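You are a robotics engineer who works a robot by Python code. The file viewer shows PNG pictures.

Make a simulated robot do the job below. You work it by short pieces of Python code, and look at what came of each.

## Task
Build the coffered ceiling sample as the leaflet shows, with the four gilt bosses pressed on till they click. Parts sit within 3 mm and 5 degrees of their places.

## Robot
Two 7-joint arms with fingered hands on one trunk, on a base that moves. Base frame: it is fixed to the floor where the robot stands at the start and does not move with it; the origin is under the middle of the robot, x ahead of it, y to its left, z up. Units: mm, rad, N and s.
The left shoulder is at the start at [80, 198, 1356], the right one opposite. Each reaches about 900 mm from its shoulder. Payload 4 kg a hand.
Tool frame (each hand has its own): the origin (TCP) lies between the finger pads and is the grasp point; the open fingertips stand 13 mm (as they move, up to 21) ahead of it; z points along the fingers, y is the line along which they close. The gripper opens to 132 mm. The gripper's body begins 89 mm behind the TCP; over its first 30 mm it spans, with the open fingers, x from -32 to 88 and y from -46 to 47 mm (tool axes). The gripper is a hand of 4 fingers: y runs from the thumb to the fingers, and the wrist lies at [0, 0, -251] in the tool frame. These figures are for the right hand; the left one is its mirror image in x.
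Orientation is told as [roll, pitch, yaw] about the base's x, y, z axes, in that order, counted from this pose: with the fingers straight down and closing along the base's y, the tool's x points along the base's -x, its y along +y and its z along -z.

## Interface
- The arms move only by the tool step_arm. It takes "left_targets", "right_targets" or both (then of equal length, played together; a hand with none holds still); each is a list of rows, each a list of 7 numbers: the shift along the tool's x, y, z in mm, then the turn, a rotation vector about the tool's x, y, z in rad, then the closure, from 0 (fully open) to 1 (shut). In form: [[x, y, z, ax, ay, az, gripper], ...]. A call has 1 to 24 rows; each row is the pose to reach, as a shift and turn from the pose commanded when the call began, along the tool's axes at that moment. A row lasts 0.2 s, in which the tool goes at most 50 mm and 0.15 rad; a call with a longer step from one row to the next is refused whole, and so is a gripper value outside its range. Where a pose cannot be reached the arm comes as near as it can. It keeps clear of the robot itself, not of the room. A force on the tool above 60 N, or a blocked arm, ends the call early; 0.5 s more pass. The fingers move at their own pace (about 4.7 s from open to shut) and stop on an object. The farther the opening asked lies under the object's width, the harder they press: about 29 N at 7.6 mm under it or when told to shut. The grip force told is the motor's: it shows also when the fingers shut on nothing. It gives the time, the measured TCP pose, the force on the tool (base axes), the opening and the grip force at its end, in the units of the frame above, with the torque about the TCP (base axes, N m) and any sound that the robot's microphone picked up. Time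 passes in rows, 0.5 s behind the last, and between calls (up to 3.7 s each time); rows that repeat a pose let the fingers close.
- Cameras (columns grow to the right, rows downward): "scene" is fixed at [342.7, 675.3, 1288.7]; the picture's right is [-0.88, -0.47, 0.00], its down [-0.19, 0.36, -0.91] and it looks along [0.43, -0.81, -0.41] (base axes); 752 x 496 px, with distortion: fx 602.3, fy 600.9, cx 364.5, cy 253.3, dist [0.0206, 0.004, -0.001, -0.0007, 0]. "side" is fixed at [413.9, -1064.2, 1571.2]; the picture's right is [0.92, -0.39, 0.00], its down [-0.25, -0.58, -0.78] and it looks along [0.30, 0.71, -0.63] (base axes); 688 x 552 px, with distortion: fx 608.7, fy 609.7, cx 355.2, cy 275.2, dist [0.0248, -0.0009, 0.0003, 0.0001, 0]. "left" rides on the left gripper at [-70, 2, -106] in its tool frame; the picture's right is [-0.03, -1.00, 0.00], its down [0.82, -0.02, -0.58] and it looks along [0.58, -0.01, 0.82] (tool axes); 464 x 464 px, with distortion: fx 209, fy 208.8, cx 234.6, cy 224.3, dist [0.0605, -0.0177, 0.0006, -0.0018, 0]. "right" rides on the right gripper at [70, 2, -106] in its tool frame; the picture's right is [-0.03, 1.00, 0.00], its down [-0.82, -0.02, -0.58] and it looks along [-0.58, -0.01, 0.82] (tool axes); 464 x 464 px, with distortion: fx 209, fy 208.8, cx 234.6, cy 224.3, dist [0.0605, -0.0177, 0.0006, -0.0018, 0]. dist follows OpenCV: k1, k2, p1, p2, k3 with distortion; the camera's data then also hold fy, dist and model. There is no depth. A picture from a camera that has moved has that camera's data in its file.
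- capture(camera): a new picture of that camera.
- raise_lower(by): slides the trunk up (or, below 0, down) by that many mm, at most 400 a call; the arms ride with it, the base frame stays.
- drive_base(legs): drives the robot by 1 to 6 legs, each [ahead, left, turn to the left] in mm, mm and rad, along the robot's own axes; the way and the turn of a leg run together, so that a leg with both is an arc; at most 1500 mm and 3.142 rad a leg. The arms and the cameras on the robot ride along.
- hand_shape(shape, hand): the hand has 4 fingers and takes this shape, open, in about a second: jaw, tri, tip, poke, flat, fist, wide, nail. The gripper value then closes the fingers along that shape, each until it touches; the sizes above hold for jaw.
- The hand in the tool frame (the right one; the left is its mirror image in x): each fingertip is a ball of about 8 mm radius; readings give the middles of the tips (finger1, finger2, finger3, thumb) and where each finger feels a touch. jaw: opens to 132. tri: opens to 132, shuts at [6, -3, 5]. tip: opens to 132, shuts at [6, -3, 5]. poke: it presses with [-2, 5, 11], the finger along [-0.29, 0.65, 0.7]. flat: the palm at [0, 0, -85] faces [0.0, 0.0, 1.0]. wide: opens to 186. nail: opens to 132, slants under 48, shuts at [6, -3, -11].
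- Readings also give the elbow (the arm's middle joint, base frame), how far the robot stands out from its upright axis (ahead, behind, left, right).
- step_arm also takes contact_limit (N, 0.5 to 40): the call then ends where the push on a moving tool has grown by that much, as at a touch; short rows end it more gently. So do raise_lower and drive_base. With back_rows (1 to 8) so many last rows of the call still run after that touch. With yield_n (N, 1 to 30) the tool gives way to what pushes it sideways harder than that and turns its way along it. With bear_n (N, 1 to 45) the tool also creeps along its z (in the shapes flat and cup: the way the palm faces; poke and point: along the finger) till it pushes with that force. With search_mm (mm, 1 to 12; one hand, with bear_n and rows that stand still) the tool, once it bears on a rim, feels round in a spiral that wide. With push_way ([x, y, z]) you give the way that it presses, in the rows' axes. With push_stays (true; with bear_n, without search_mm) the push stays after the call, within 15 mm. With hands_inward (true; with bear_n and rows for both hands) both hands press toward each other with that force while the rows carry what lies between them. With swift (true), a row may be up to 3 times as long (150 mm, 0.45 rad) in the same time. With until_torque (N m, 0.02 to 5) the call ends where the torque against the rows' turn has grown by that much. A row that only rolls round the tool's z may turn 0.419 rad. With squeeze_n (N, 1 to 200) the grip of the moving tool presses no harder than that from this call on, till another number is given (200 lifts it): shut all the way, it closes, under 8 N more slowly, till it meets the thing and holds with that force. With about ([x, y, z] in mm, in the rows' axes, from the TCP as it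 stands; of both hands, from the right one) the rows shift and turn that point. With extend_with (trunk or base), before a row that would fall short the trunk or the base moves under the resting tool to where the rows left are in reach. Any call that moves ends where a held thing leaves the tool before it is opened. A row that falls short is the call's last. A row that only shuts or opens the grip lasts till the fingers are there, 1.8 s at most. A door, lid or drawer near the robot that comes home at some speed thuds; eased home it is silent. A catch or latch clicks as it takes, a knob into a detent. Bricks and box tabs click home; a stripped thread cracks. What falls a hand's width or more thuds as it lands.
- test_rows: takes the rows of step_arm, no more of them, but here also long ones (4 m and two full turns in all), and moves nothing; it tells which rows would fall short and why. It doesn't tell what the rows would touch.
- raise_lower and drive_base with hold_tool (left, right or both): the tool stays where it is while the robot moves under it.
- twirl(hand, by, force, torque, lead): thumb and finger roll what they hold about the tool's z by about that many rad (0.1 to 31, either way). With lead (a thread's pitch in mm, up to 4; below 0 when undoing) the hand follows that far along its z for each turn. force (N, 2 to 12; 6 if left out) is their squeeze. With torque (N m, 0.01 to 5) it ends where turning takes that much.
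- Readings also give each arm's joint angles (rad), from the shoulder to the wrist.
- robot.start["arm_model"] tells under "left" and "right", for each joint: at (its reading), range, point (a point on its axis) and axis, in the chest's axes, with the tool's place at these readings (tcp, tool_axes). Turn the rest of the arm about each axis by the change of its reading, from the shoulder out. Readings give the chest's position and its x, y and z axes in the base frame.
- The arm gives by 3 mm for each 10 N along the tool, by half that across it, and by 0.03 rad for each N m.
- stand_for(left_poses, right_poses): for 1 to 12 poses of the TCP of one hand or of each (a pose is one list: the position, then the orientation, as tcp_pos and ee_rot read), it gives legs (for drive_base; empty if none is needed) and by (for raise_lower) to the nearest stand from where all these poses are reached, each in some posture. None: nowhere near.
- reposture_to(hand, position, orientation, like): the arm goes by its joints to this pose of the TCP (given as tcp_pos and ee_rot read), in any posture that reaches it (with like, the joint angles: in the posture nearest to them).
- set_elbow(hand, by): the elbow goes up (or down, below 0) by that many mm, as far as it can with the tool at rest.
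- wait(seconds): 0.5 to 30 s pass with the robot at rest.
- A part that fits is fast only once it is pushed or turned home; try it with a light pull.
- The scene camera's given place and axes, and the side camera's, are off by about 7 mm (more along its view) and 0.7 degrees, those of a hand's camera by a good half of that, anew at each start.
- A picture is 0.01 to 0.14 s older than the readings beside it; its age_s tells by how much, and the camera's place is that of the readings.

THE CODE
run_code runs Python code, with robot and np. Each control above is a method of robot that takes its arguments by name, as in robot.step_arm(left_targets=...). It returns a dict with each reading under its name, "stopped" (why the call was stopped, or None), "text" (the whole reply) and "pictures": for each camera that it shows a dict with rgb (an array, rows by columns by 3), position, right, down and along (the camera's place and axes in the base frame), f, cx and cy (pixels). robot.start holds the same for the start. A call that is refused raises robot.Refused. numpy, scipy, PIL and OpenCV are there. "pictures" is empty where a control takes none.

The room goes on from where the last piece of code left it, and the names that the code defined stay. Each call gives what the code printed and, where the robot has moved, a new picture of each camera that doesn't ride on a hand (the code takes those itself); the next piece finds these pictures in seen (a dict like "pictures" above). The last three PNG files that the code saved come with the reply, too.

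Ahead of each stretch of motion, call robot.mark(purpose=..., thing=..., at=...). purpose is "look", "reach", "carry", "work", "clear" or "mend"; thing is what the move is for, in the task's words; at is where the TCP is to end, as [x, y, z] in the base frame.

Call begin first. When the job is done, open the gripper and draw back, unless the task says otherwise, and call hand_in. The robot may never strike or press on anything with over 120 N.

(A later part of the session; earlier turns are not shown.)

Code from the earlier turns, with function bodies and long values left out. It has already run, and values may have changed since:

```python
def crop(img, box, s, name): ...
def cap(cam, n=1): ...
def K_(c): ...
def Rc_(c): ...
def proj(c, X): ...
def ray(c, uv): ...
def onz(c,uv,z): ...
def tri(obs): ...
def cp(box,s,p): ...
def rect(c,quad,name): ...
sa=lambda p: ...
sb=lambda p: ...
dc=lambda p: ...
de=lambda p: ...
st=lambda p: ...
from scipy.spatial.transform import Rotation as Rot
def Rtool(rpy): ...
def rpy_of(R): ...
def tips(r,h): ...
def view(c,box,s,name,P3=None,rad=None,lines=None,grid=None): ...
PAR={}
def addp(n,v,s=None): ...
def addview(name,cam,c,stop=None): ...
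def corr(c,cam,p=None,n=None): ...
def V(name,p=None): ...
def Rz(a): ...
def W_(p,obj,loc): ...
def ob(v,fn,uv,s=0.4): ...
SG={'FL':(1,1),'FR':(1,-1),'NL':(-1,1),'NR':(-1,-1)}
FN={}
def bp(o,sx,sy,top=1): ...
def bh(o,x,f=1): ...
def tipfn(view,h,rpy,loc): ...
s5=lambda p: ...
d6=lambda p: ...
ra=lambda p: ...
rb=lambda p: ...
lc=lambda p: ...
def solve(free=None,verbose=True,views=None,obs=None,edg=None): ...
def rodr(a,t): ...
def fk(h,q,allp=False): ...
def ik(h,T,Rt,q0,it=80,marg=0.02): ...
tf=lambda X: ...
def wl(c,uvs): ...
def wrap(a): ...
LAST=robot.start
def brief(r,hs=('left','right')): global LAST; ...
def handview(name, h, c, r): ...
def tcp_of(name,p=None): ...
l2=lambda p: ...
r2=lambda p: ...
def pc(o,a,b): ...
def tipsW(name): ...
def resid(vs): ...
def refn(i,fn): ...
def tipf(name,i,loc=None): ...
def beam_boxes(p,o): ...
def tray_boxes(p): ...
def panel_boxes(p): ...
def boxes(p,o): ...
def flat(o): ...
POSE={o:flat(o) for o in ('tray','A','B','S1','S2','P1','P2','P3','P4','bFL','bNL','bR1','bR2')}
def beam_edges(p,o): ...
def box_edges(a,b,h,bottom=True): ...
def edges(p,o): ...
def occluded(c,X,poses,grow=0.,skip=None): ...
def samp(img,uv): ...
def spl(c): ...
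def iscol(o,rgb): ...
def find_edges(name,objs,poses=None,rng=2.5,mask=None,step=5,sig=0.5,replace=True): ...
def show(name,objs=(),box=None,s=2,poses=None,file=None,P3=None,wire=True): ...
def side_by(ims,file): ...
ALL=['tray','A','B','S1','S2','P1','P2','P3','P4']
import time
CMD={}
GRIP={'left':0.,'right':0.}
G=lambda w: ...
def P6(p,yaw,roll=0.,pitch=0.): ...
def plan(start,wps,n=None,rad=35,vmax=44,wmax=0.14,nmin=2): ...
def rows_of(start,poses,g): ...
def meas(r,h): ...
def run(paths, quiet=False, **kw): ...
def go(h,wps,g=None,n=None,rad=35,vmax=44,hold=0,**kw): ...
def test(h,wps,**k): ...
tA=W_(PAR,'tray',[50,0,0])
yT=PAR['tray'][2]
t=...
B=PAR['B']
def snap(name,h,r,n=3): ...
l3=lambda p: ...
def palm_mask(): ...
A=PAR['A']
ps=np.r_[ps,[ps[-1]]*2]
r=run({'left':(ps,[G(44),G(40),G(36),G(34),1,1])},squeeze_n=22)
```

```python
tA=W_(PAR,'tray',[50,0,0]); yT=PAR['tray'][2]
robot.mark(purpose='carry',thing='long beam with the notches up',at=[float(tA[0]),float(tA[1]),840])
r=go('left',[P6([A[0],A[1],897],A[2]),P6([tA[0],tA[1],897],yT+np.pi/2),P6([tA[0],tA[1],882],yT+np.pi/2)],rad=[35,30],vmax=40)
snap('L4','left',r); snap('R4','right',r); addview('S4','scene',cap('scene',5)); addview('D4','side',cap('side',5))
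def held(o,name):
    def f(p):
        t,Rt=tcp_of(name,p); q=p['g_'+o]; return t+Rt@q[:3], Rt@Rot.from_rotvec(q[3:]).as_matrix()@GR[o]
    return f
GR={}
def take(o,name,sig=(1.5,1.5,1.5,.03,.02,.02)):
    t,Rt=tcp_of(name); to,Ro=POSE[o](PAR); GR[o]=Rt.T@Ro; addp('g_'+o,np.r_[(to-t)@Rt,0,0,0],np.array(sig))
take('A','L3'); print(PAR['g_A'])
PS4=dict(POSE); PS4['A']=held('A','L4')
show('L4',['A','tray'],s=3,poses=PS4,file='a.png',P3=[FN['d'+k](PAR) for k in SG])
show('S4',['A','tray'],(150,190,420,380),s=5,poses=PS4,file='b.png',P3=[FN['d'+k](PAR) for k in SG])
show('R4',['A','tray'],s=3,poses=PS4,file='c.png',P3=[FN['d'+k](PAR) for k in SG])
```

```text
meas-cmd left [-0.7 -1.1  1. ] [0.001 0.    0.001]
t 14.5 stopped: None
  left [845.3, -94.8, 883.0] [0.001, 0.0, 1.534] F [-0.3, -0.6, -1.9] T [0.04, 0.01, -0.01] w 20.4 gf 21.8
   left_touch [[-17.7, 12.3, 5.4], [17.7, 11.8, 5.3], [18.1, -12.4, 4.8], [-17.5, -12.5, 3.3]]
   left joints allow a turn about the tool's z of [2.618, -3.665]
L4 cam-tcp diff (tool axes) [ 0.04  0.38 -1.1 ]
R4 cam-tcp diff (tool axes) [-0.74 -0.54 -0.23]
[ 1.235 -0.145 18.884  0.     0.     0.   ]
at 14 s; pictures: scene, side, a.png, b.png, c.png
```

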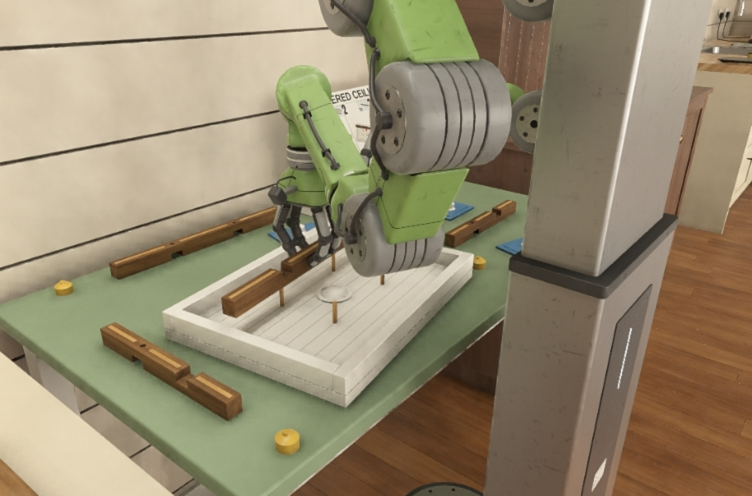

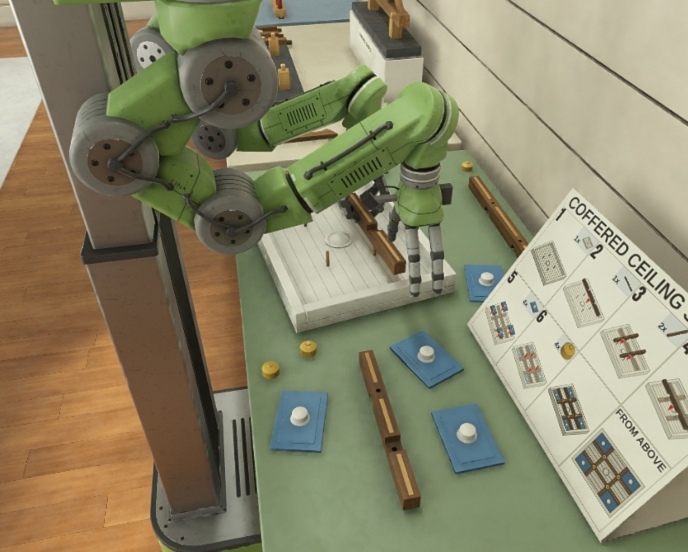

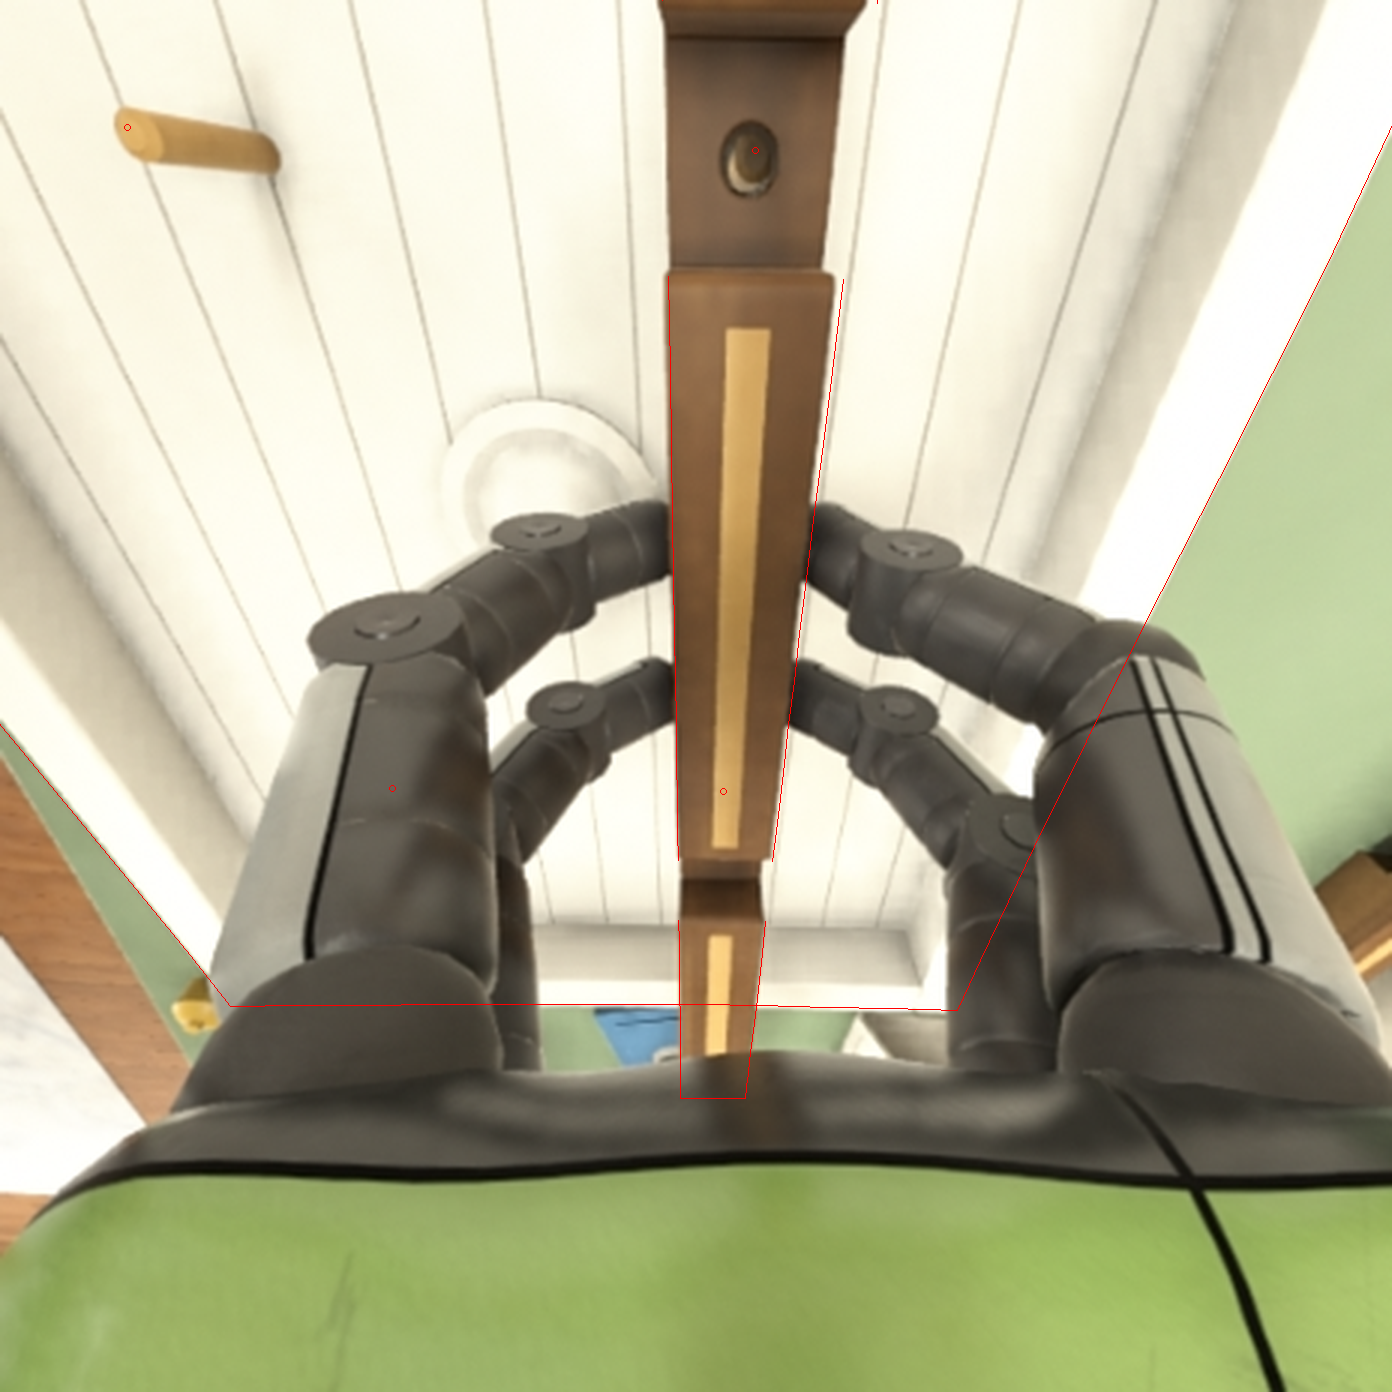

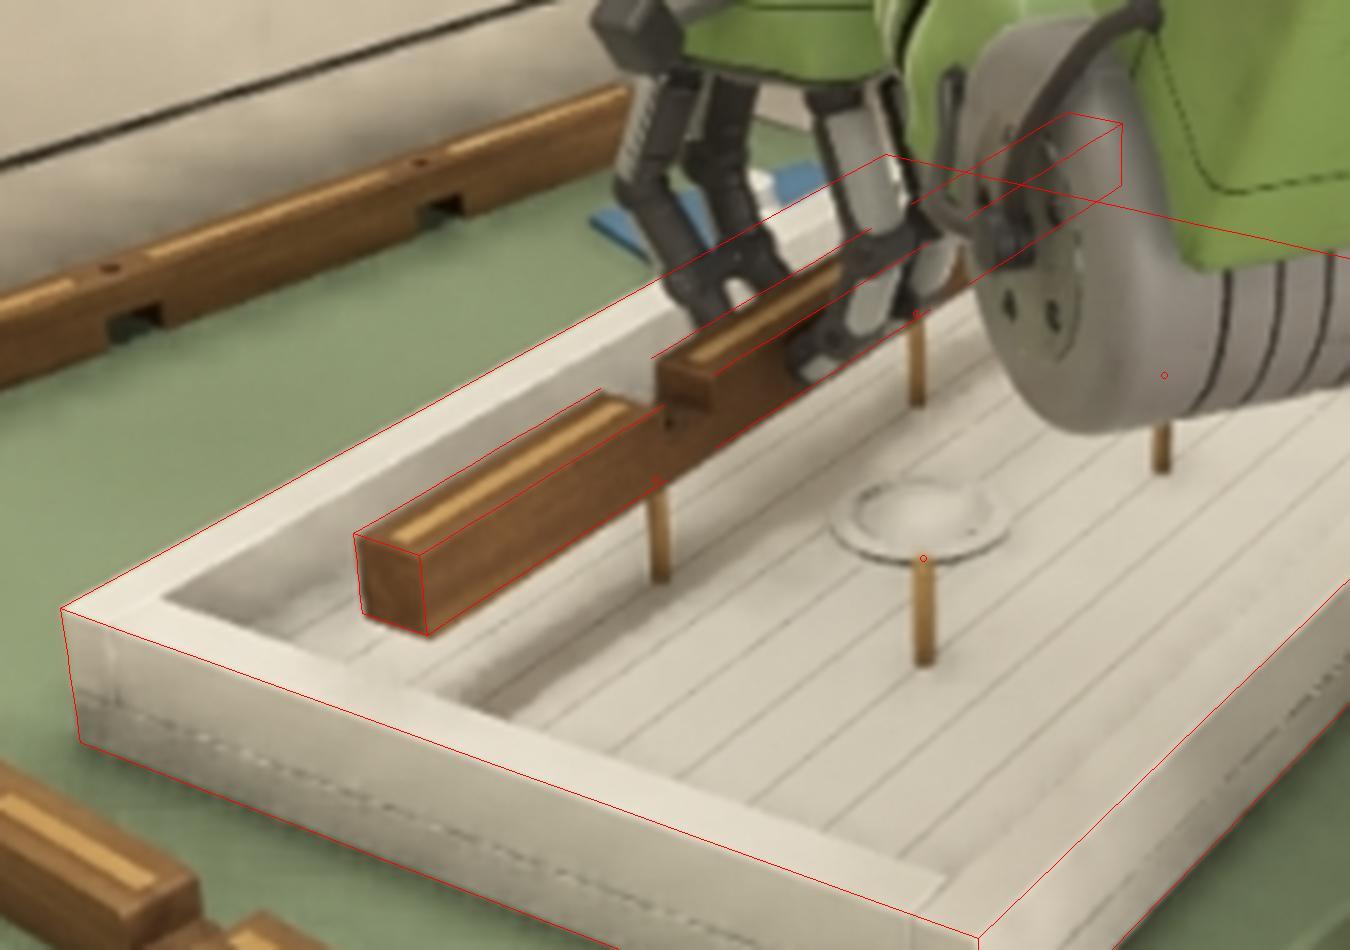

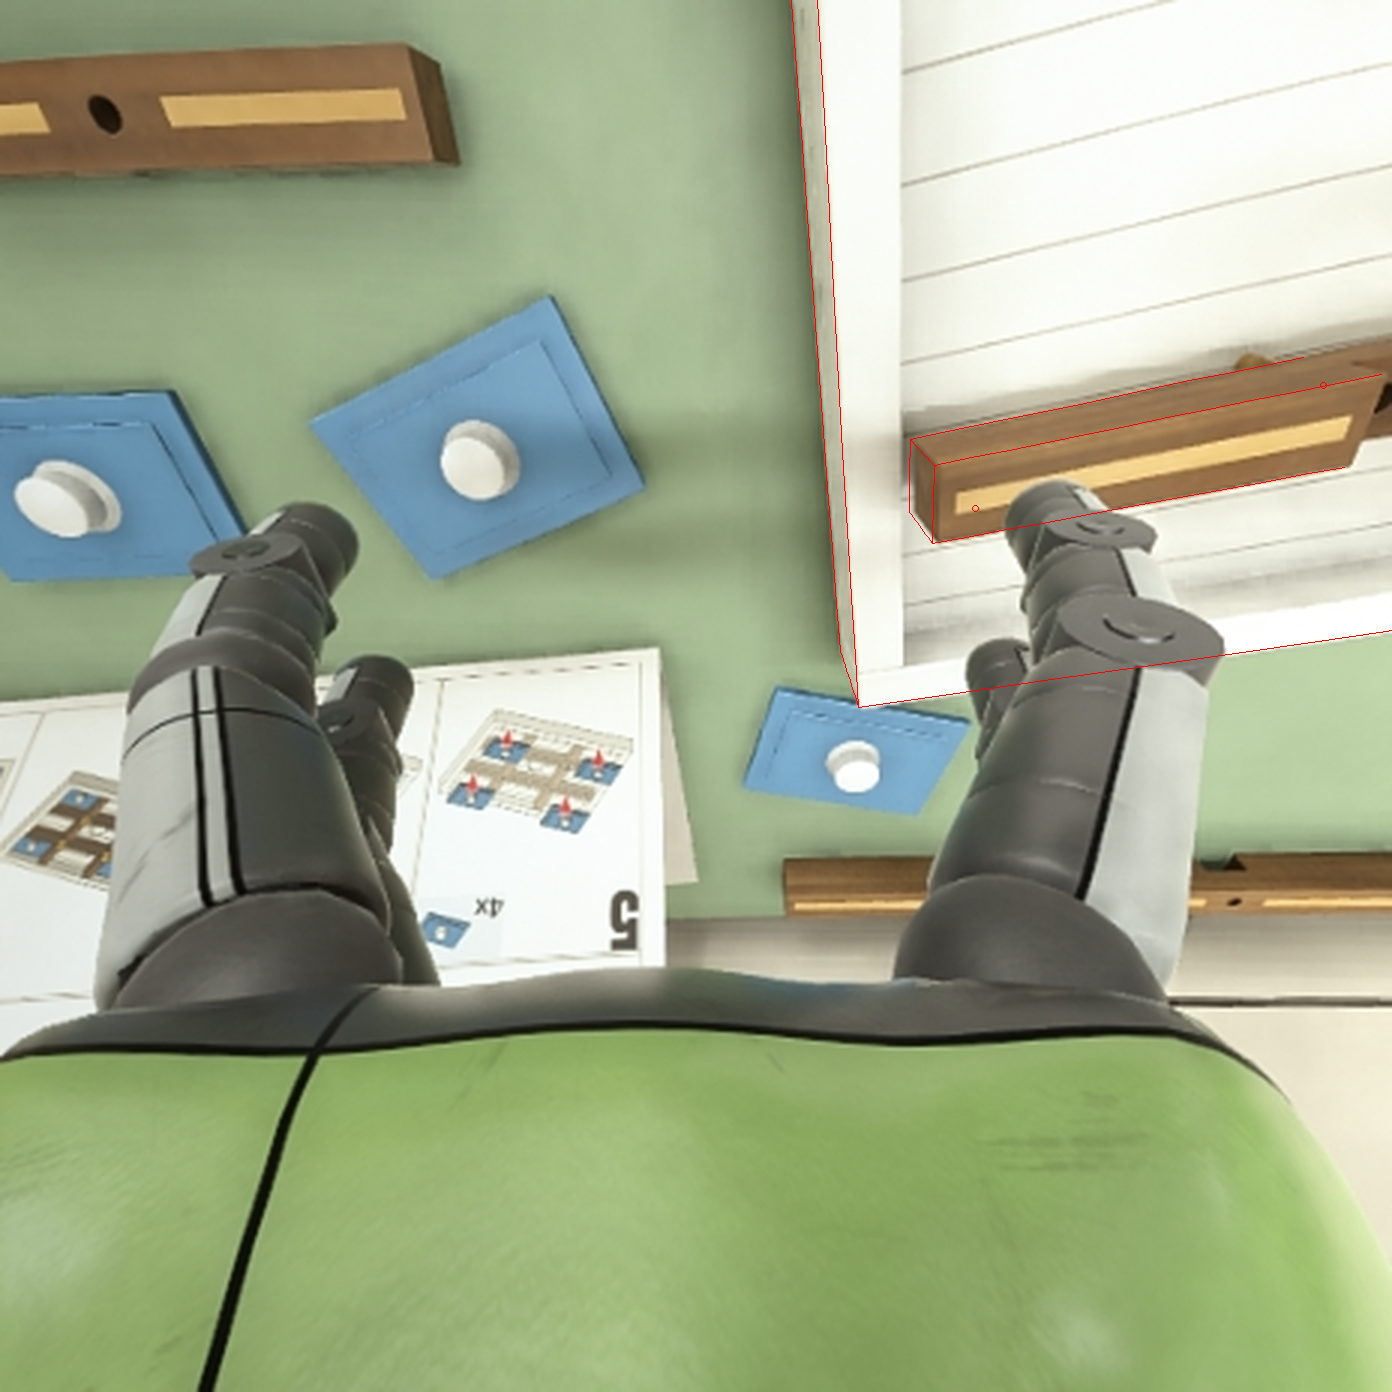

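```python
def hp(f,loc):
    def g(p):
        t,R=f(p); return t+R@(np.array(loc(p) if callable(loc) else loc,float))
    return g
ob('L4',hp(PS4['A'],lambda p:[75,0,p['bdim'][1]/2]),l3((749,159)),.6)
ob('L4',FN['dNL'],l3((130,131)),.7); ob('L4',FN['dNLb'],l3((266,154)),.7); ob('L4',FN['dFL'],l3((753,160)),1.)
for v in ('L4','R4','S4','D4'): find_edges(v,['A','tray']+(['P2','P3','P4','S2','B'] if v=='R4' else []),poses=PS4,mask=palm_mask() if v[0] in 'LR' else None,rng=3)
t0=time.time(); _=solve(verbose=False); print(time.time()-t0)
def rel(o,poses):
    t,R=poses[o](PAR); tt,Rt=poses['tray'](PAR); return (t-tt)@Rt, Rot.from_matrix(Rt.T@R).as_euler('xyz')
print(rel('A',PS4)); 
for k in ('zt','tray','tdim','bdim','g_A','n_L4','c_left','c_right','pdim'): print(k,PAR[k].round(4))
side_by([show('L4',['A','tray'],poses=PS4),show('D4',['A','tray'],(280,170,470,340),s=5,poses=PS4)],'a.png')
show('L4',[],(220,25,280,85),s=12,file='b.png',P3=[FN['dFL'](PAR),hp(PS4['A'],[75,0,0])(PAR)])
```

```text
10.180980920791626
(array([48.114, -1.269, 62.073]), array([0.011, 0.004, 1.575]))
zt [802.043]
tray [796.162 -92.038  -0.038]
tdim [158.335 217.993 138.19  198.8    18.777  46.112  54.878]
bdim [ 11.844  25.798 197.38  137.778]
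g_A [ 0.831  0.717 19.542 -0.012  0.002 -0.003]
n_L4 [-0.049  0.386  0.168  0.001  0.001 -0.001]
c_left [-4.606  3.536 -1.498 -0.004 -0.008  0.006]
c_right [ 5.048  4.425 -8.231 -0.011 -0.002  0.005]
pdim [54.53 37.16  3.62]
at 14 s; pictures: a.png, b.png
```

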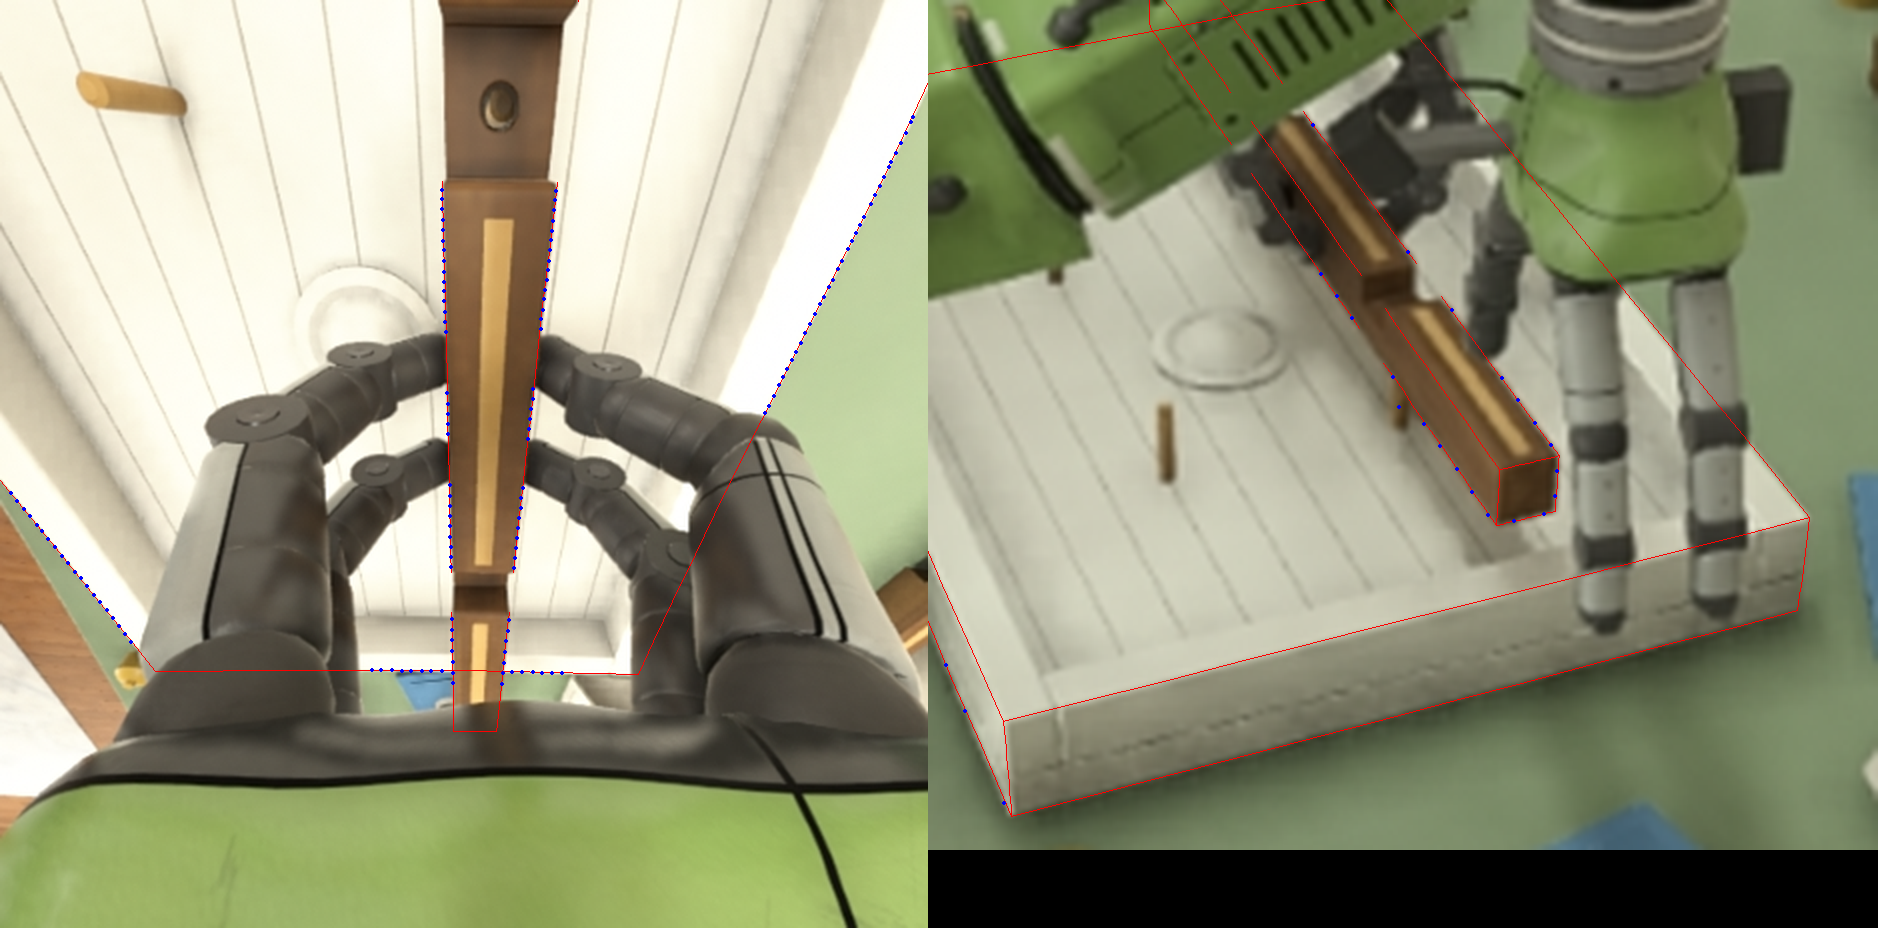

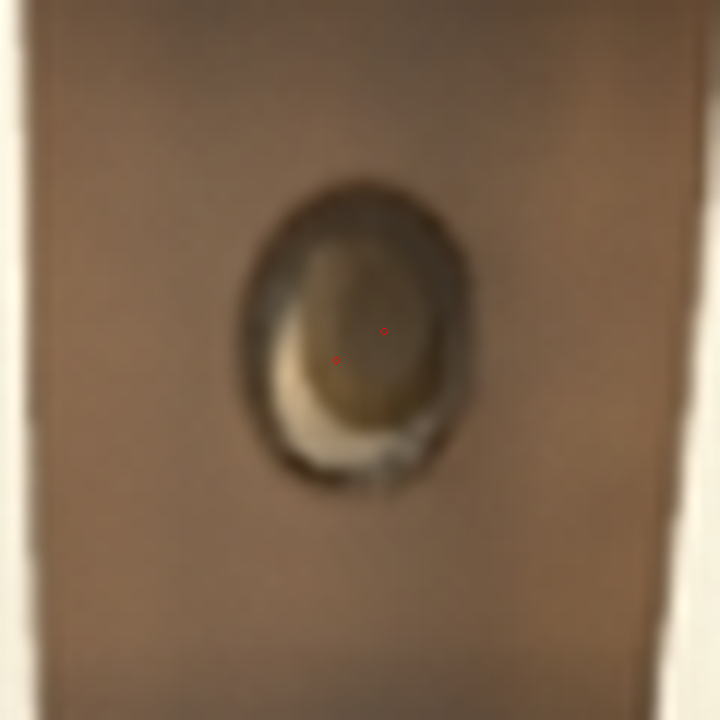

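```python
def align_cmd(h,name,pose,t_des,R_des):
    # command that brings the held thing from its fitted pose to the desired one
    t,R=pose; tc,Rt=tcp_of(name); dR=R_des@R.T
    newt=t_des+dR@(tc-t); c=CMD[h].copy(); c[:3]+=newt-tc
    e=rpy_of(dR@Rtool(CMD[h][3:])); e[2]=CMD[h][5]+wrap(e[2]-CMD[h][5]); c[3:]=e
    print('correction',(c-CMD[h]).round(4)); return c
def dz(c,d): c=np.array(c,float); c[2]+=d; return c
yT=PAR['tray'][2]; tr,er=rel('A',PS4)
c=align_cmd('left','L4',PS4['A'](PAR),W_(PAR,'tray',[49.5,-0.15,tr[2]]),Rz(yT+np.pi/2+0.001)@Rot.from_euler('x',0.003).as_matrix())
ps=[dz(c,-d) for d in (1.5,3.5,6,8.5,11,14,18,22,26,30,34,38,41,43,44.5,46)]
r=run({'left':(ps,1)},contact_limit=6)
snap('L5','left',r); PS5=dict(POSE); PS5['A']=held('A','L5'); print(rel('A',PS5))
show('L5',['A','tray'],s=2,poses=PS5,file='a.png')
```

```text
correction [ 1.266  0.997  0.008 -0.008 -0.004 -0.003]
  meas-cmd left [-0.4 -0.1  6. ] [ 0.003 -0.002  0.003]
t 18.2 stopped: stopped in row 16 (left hand): the force on the tool changed by as much as was asked; the commanded pose now lies on the row's line, as far along as the tool got
  left [846.9, -92.8, 842.0] [-0.005, -0.006, 1.533] F [-0.2, -2.3, -1.7] T [0.03, 0.03, -0.02] w 20.4 gf 22.0
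   left_touch [[-17.7, 11.6, 4.9], [18.0, 12.2, 5.3], [17.8, -12.4, 4.9], [-17.8, -11.9, 3.8]]
   left joints allow a turn about the tool's z of [2.793, -3.665]
   stopped in row 16 (left hand) the force on the tool changed by as much as was asked; the commanded pose now lies on the row's line, as far along as the tool got
L5 cam-tcp diff (tool axes) [0.74 0.67 0.1 ]
(array([49.779,  0.072, 20.353]), array([ 0.005, -0.001,  1.575]))
at 18 s; pictures: scene, side, a.png
```

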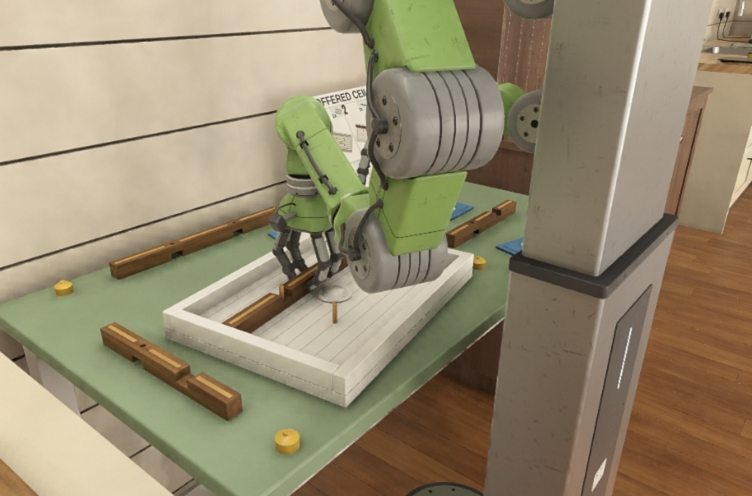

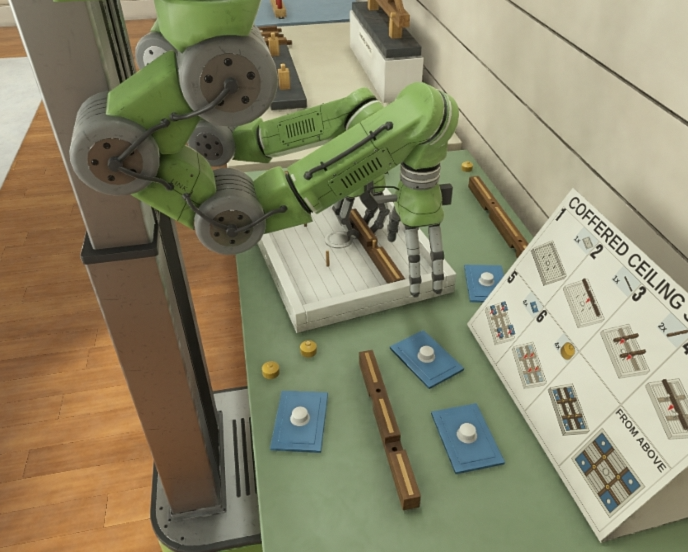

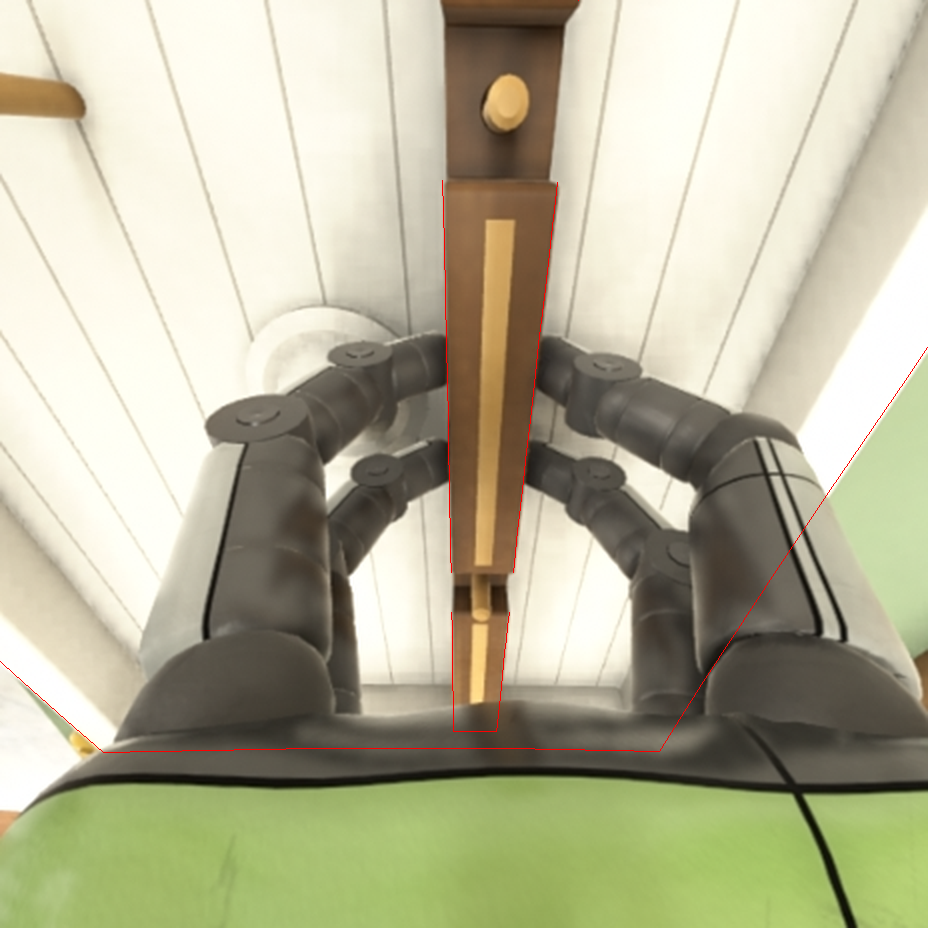

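```python
def onplane_tool(name,uv,x):
    c=V(name); t,Rt=tcp_of(name); o=(c['position']-t)@Rt; d=ray(c,uv)@Rt; return o+d*((x-o[0])/d[:,0])[:,None]
print('open44',onplane_tool('L2',[l3(p) for p in [(470,534),(420,537),(316,635),(232,655),(980,550),(1033,556),(1282,700)]],-26.5))
print('grip',onplane_tool('L3',[l3(p) for p in [(540,531),(492,535),(386,626),(308,640),(912,549),(962,555),(1200,665)]],-26.5))
for z in (830,850,870,890):
    print(z,tf(onz(V('D0'),[(228,167),(461,143)],z))[:,1],tf(onz(V('S0'),[(0,353),(189,495)],z))[:,1])
print(tf(W_(PAR,'S1',[0,0,0])), rel('S1',POSE))
```

```text
open44 [[-26.5    43.884 -13.144]
 [-26.5    51.13  -14.794]
 [-26.5    52.555 -44.163]
 [-26.5    59.427 -48.668]
 [-26.5   -37.338 -16.281]
 [-26.5   -44.688 -18.373]
 [-26.5   -55.605 -54.382]]
grip [[-26.5    32.839 -12.336]
 [-26.5    39.965 -14.372]
 [-26.5    45.069 -42.44 ]
 [-26.5    52.524 -45.874]
 [-26.5   -26.574 -16.961]
 [-26.5   -33.701 -18.999]
 [-26.5   -51.065 -48.324]]
830 [534.52  539.056] [616.38  604.047]
850 [497.26  501.673] [626.056 614.258]
870 [460.   464.29] [635.732 624.47 ]
890 [422.74  426.907] [645.408 634.681]
[256.608 482.087 802.043] (array([ 87.097, 282.369,   0.   ]), array([ 0.   ,  0.   , -0.134]))
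at 18 s; pictures: none, as the robot has not moved
```

```python
S1=PAR['S1']; S2=PAR['S2']; tS1=W_(PAR,'tray',[0,75,0]); tS2=W_(PAR,'tray',[0,-75,0]); tB=W_(PAR,'tray',[-50,0,0])
c0=CMD['left']
test('left',[P6([c0[0],c0[1],895],c0[5]),P6([S1[0],S1[1],895],S1[2]+np.pi),P6([S1[0],S1[1],822],S1[2]+np.pi),P6([S1[0],S1[1],897],S1[2]+np.pi),P6([tS1[0],tS1[1],897],yT+np.pi),P6([tS1[0],tS1[1],840],yT+np.pi)],rad=1)
test('right',[P6([S2[0],S2[1],895],S2[2]),P6([S2[0],S2[1],822],S2[2]),P6([S2[0],S2[1],897],S2[2])],rad=1)
test('left',[P6([c0[0],c0[1],895],c0[5]),P6([tB[0],tB[1],895],c0[5]),P6([tB[0],tB[1],840],c0[5])],rad=1)
print(LAST['left_joint angles'],LAST['right_joint angles'],LAST['chest position'])
```

```text
left 23 left hand would fall short: row 7, 8, 9, 10, 11, 12, 13, 14, 15, 16, 17, 18, 19 (row 7: the arm would meet the robot's body; short by 5.0 mm and 0.017 rad; another posture of the arm reaches the last pose; with extend_with the robot looks for a place from which the rows are in reach)
left fingertips at the last pose, as now bent (base frame): [[781.0, -33.0, 834.0], [817.0, -34.0, 834.0], [818.0, 0.0, 834.0], [782.0, 1.0, 834.0]]
right 17 right hand would fall short: row 4, 5, 6, 7, 8, 9, 10, 11, 12, 13, 14, 15, 16, 17 (row 4: the arm would meet the robot's body; short by 19.0 mm and 0.122 rad; the last pose is in reach with the trunk moved by 50.0 mm; with extend_with the robot looks for a place from which the rows are in reach)
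right fingertips at the last pose, as now bent (base frame): [[613.0, -553.0, 892.0], [620.0, -518.0, 892.0], [765.0, -546.0, 892.0], [758.0, -581.0, 892.0]]
left 7 every row is in reach
left fingertips at the last pose, as now bent (base frame): [[730.0, -71.0, 834.0], [729.0, -107.0, 834.0], [763.0, -108.0, 834.0], [764.0, -72.0, 835.0]]
[-0.443, -0.703, 0.895, 1.756, 2.119, 2.541, -0.414] [-0.058, -1.056, 1.635, 1.471, 1.88, 2.826, 0.367] [523.8, -118.6, 1299.1]
at 18 s; pictures: scene, side
```

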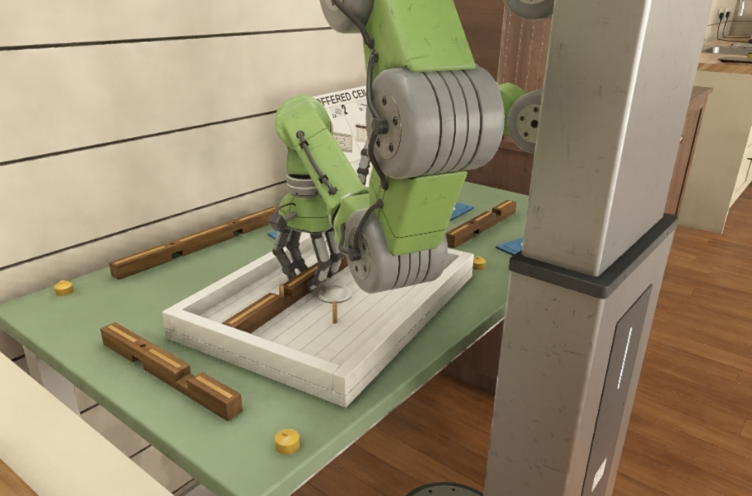

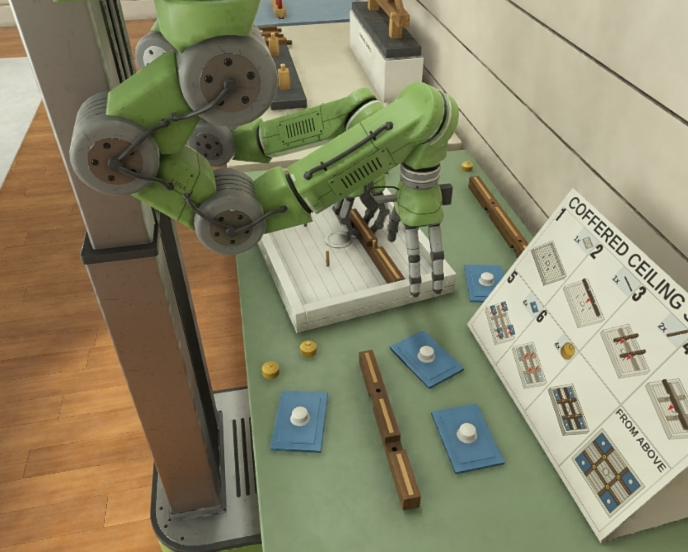

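```python
import re
def base_now(): return np.array([LAST['chest position'][0],LAST['chest position'][1],LAST['robot x, y, heading'][2],LAST['chest position'][2]])
def emu(wps,ahead,left,turn,up):
    b=base_now(); Rb=Rz(b[2]); o=np.r_[b[:2],0]; o2=o+Rb@[ahead,left,up]; R2=Rz(b[2]+turn); out=[]
    for w in wps:
        w=np.array(w,float); w[:3]=o+Rb@R2.T@(w[:3]-o2); w[5]-=turn; out.append(w)
    return out
def qtest(h,wps):
    # long rows, split so that no row turns more than 1.4 rad
    ps=[]; a=CMD[h]
    for w in wps:
        k=int(np.ceil(max(abs(w[5]-a[5])/1.4,1e-6))); ps+=[a+(w-a)*(i+1)/k for i in range(k)]; a=w
    t=robot.test_rows(**{h+'_targets':rows_of(CMD[h],ps,GRIP[h])})['text'].split('\n')[0]
    if t.startswith('every'): return 'ok'
    m=re.search(r'row ([\d, ]+)\(row \d+: ([^;]*); short by ([\d.]+)',t); return f'{m.group(1)}/{len(ps)} {m.group(2)[-22:]} {m.group(3)}' if m else t
def pp(a,ya,b,yb,za=822,zb=840,zh=893): return [P6([a[0],a[1],zh],ya),P6([a[0],a[1],za],ya),P6([a[0],a[1],zh],ya),P6([b[0],b[1],zh],yb),P6([b[0],b[1],zb],yb)]
JS1=pp(S1,S1[2]+np.pi,tS1,yT+np.pi); JS2=pp(S2,S2[2],tS2,yT); JB=pp(PAR['B'],PAR['B'][2],tB,yT+np.pi/2)
t0=time.time()
for stn in [(0,0,0,60),(0,0,0,120),(-60,0,0,60),(-100,0,0,0),(-100,0,0,60),(-150,0,0,0),(-200,0,0,0)]:
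    print(stn,'|',qtest('left',emu(JS1,*stn)),'|',qtest('right',emu(JS2,*stn)),'|',qtest('left',emu(JB,*stn)))
print(time.time()-t0)
```

```text
(0, 0, 0, 60) | 5, 6 /6  meet the robot's body 80.0 | 1, 2, 3, 4, 5, 6, 7 /7  meet the robot's body 79.0 | ok
(0, 0, 0, 120) | 5, 6 /6  meet the robot's body 104.0 | 1, 2, 3, 4, 5 /7  meet the robot's body 90.0 | 2 /5 the arm is stretched 29.0
(-60, 0, 0, 60) | ok | 1, 2, 3, 4, 5, 6 /7  meet the robot's body 73.0 | 1, 2, 3 /5 the arm is stretched 12.0
(-100, 0, 0, 0) | ok | 1, 2, 3, 4, 5 /7  meet the robot's body 64.0 | 1, 2, 3 /5 the arm is stretched 35.0
(-100, 0, 0, 60) | ok | 1, 2, 3, 4, 5 /7  meet the robot's body 70.0 | 1, 2, 3, 4 /5 the arm is stretched 51.0
(-150, 0, 0, 0) | ok | 1, 2, 3, 4, 5 /7  meet the robot's body 64.0 | 1, 2, 3, 4 /5 the arm is stretched 85.0
(-200, 0, 0, 0) | ok | 1, 2, 3, 4, 5 /7  meet the robot's body 66.0 | 1, 2, 3, 4 /5 the arm is stretched 136.0
14.752719402313232
at 18 s; pictures: scene, side
```

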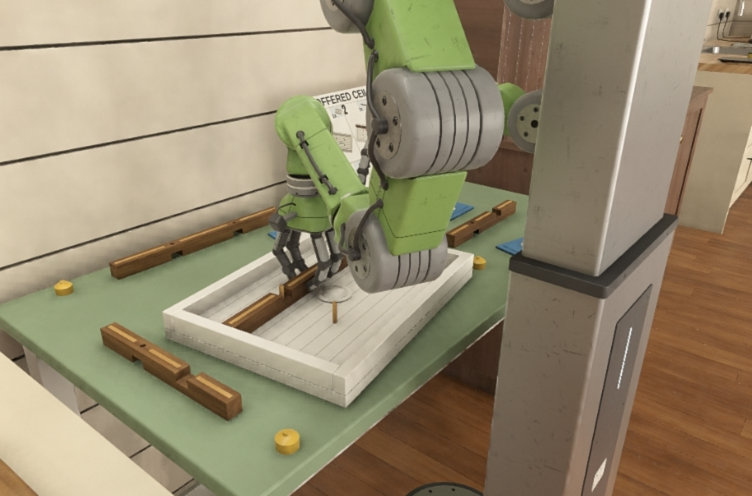

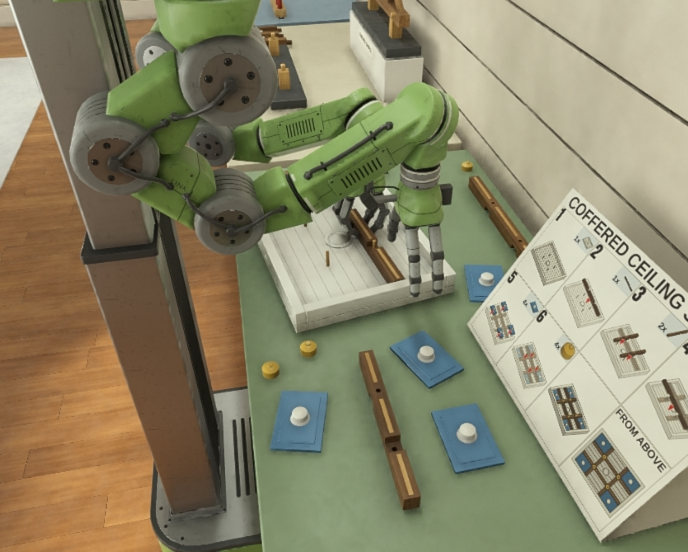

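```python
def shoulder(h):
    b=base_now(); return np.r_[b[:2],0]+Rz(b[2])@[78.6,197.5*(1 if h=='left' else -1),0]
def sweep(h,rr,z,sgn,yrel):
    b=base_now(); s=shoulder(h); f=lambda r_,a:P6([*(s+Rz(b[2]+a)@[r_,0,0])[:2],z],b[2]+a+yrel)
    ps=[f(520,0),f(rr,0)]+[f(rr,sgn*0.1*k) for k in range(1,18)]
    t=robot.test_rows(**{h+'_targets':rows_of(CMD[h],ps,GRIP[h])})['text'].split('\n')[0]
    m=re.search(r'\(row (\d+): ([^;]*)',t); return 'all' if not m else round((int(m.group(1))-3)*0.1,1)
for z in (893,833,773):
    print(z,[(rr,sweep('right',rr,z,-1,1.2)) for rr in (200,250,300,350,400,450)])
```

```text
893 [(200, 0.1), (250, 0.1), (300, 0.1), (350, 'all'), (400, 'all'), (450, 'all')]
833 [(200, 0.1), (250, 0.1), (300, 0.1), (350, 'all'), (400, 'all'), (450, 'all')]
773 [(200, 0.1), (250, 0.1), (300, 'all'), (350, 'all'), (400, 'all'), (450, 'all')]
at 18 s; pictures: scene, side
```

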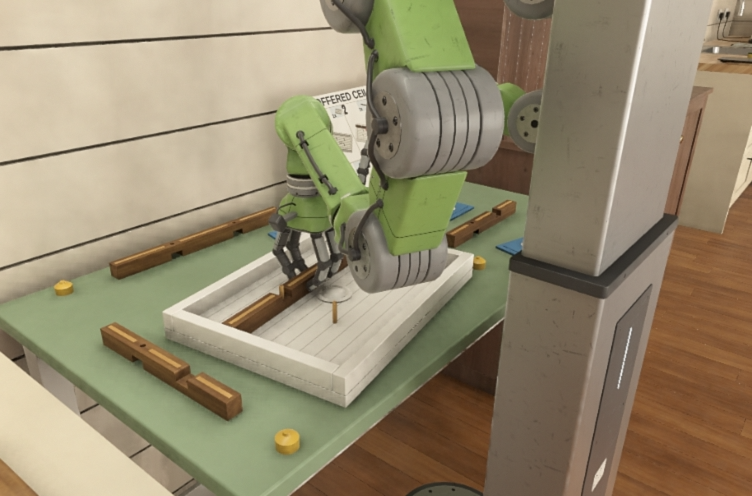

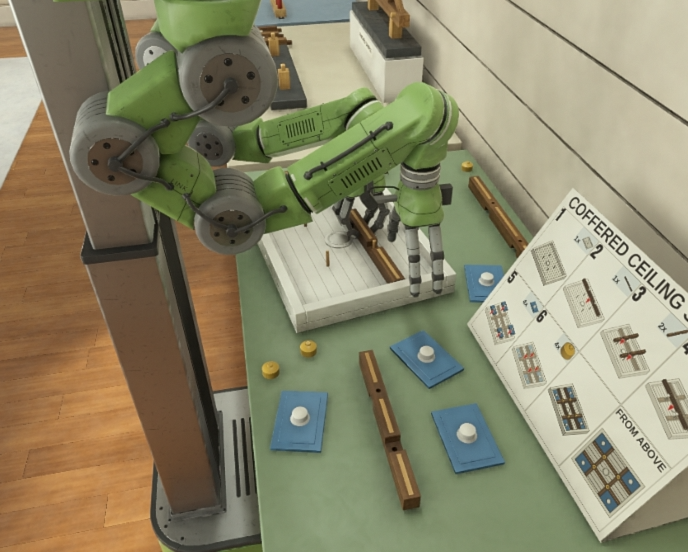

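```python
c0=CMD['left'].copy(); c0[:3]=tcp_of('L5')[0]; c0[3:]=[-0.008,-0.004,1.530]; CMD['left']=c0
robot.mark(purpose='clear',thing='long beam with the notches up',at=[float(c0[0]+15),float(c0[1]+60),895])
up=plan(dz(c0,-1.5),[P6([c0[0],c0[1],895],c0[5]),P6([c0[0]+15,c0[1]+60,897],c0[5]+0.2)],rad=18)
ps=np.r_[[dz(c0,-1.5)]*2,up]
r=run({'left':(ps,[1]+[G(38)]*(len(ps)-1))})
if not r['stopped']:
    robot.mark(purpose='reach',thing='short beams',at=[float(S1[0]),float(S1[1]),822])
    r=robot.drive_base(legs=[[-150,0,0]],hold_tool='both'); brief(r); print(r['robot x, y, heading'],r['chest position'],r['left_joint angles'],r['right_joint angles'])
    for h in CMD: print(h,(meas(r,h)-CMD[h]).round(4))
```

```text
meas-cmd left [ 1.  -0.5 -0.5] [ 0.002  0.    -0.003]
t 21.0 stopped: None
  left [862.6, -33.7, 896.5] [0.002, 0.0, 1.727] F [0.5, -0.3, -0.3] T [0.02, 0.01, 0.02] w 38.6 gf 0.2
   left joints allow a turn about the tool's z of [2.618, -3.665]
t 24.6 stopped: None
  left [865.7, -34.3, 896.1] [0.003, -0.002, 1.727] F [-0.4, -0.3, 1.5] T [0.03, -0.02, 0.01] w 38.6 gf 0.0
  right [829.0, -366.5, 952.4] [0.0, 0.001, -0.201] F [0.3, -0.3, -0.2] T [0.0, 0.0, 0.0] w 131.9 gf 0.0
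[379.3, -89.8, -0.2] [382.4, -88.9, 1303.6] [-0.122, -0.318, 1.131, 1.183, 2.03, 2.66, -0.635] [-0.037, -0.257, 1.368, 0.929, 1.913, 2.789, 0.379]
left [ 4.146 -1.146 -0.9    0.003 -0.002 -0.003]
right [ 5.275 -2.068 -1.188  0.     0.    -0.002]
at 25 s; pictures: scene, side
```

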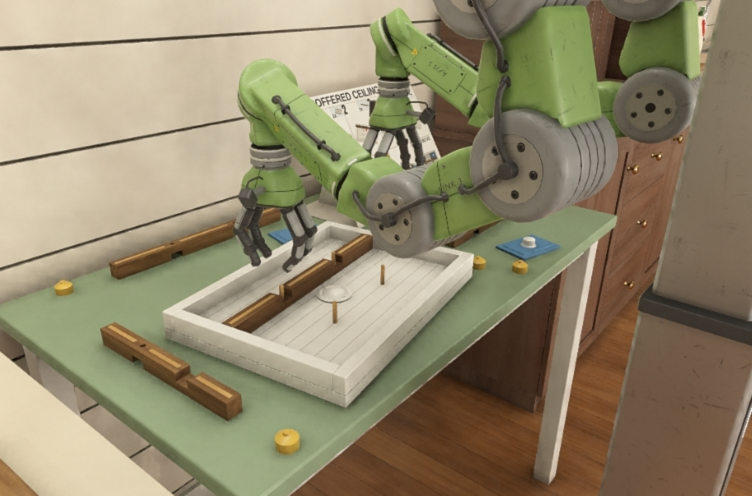

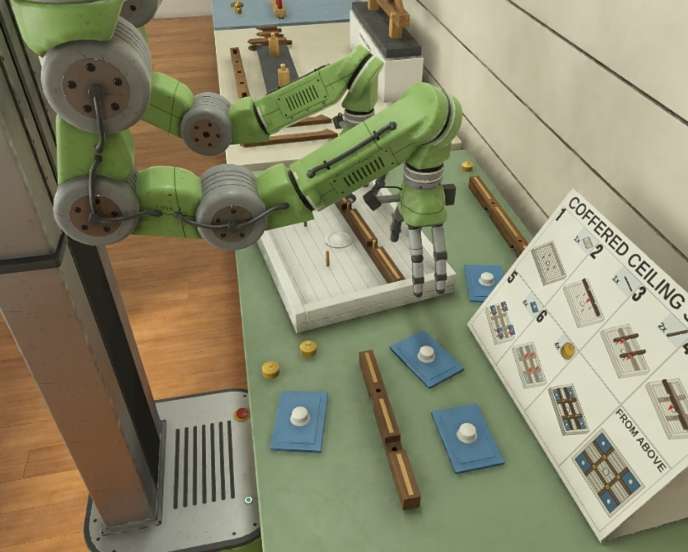

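```python
snap('L6','left',r); snap('R6','right',r)
def sync(h,name,w=1.0):
    t,Rt=tcp_of(name); e=rpy_of(Rt); e[2]=CMD[h][5]+wrap(e[2]-CMD[h][5]); CMD[h]=CMD[h]+w*(np.r_[t,e]-CMD[h])
def intray(o,loc,yaw,sig=(.5,.5,.4,.004,.002,.002)):
    addp('i_'+o,np.zeros(6),np.array(sig))
    def f(p):
        q=p['i_'+o]; t,R=POSE['tray'](p); return t+R@(np.array([loc[0],loc[1],p['tdim'][4]])+q[:3]), R@Rz(yaw)@Rot.from_rotvec(q[3:]).as_matrix()
    POSE[o]=f
intray('A',(50,0),np.pi/2)
sync('left','L6'); sync('right','R6')
def both(wl,wr,gl,gr,n=None,rad=35,dry=False,**kw):
    m=max(len(plan(CMD['left'],wl,n,rad)),len(plan(CMD['right'],wr,n,rad)))
    pl=plan(CMD['left'],wl,m,rad); pr=plan(CMD['right'],wr,m,rad)
    ii=np.unique(np.linspace(0,m-1,min(m,24)).round().astype(int))
    t=robot.test_rows(left_targets=rows_of(CMD['left'],pl[ii],0.5),right_targets=rows_of(CMD['right'],pr[ii],0.5))['text']; print(m,t[:400])
    if dry or not t.startswith('every'): return None
    return run({'left':(pl,gl),'right':(pr,gr)},**kw)
r=both([P6([S1[0],S1[1],897],S1[2]+np.pi),P6([S1[0],S1[1],868],S1[2]+np.pi)],[P6([S2[0]+8,S2[1]+10,905],S2[2]-0.05),P6([S2[0],S2[1],862],S2[2])],G(38),G(40),n=15,rad=25)
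if r:
    snap('L7','left',r); snap('R7','right',r)
    side_by([show('L7',ALL),show('R7',ALL)],'a.png'); side_by([show('L6',ALL),show('R6',ALL)],'b.png')
```

```text
L6 cam-tcp diff (tool axes) [ 0.45 -1.06 -0.46]
R6 cam-tcp diff (tool axes) [ 0.75 -1.39 -0.43]
15 every row is in reach
left fingertips at the last pose, as now bent (base frame): [[871.0, 163.0, 863.0], [907.0, 157.0, 863.0], [916.0, 210.0, 863.0], [881.0, 216.0, 862.0]]
right fingertips at the last pose, as now bent (base frame): [[612.0, -552.0, 858.0], [619.0, -517.0, 858.0], [764.0, -545.0, 858.0], [757.0, -580.0, 858.0]]
  meas-cmd left [ 0.6  0.2 -1. ] [0.001 0.003 0.003]
  meas-cmd right [-0.6  1.5  0.8] [-0.002 -0.001  0.003]
t 28.7 stopped: None
  left [894.4, 187.0, 867.0] [0.001, 0.003, 2.972] F [0.1, -0.2, 0.0] T [0.0, 0.01, 0.02] w 38.6 gf 0.1
  right [689.2, -548.5, 862.8] [-0.002, -0.001, 1.384] F [0.0, -0.2, 0.6] T [0.0, 0.02, -0.01] w 39.2 gf 0.1
   left joints allow a turn about the tool's z of [3.491, -3.142]
   right joints allow a turn about the tool's z of [4.712, -1.571]
L7 cam-tcp diff (tool axes) [-0.76 -0.48 -0.71]
R7 cam-tcp diff (tool axes) [ 0.47  0.73 -1.18]
at 29 s; pictures: scene, side, a.png, b.png
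```

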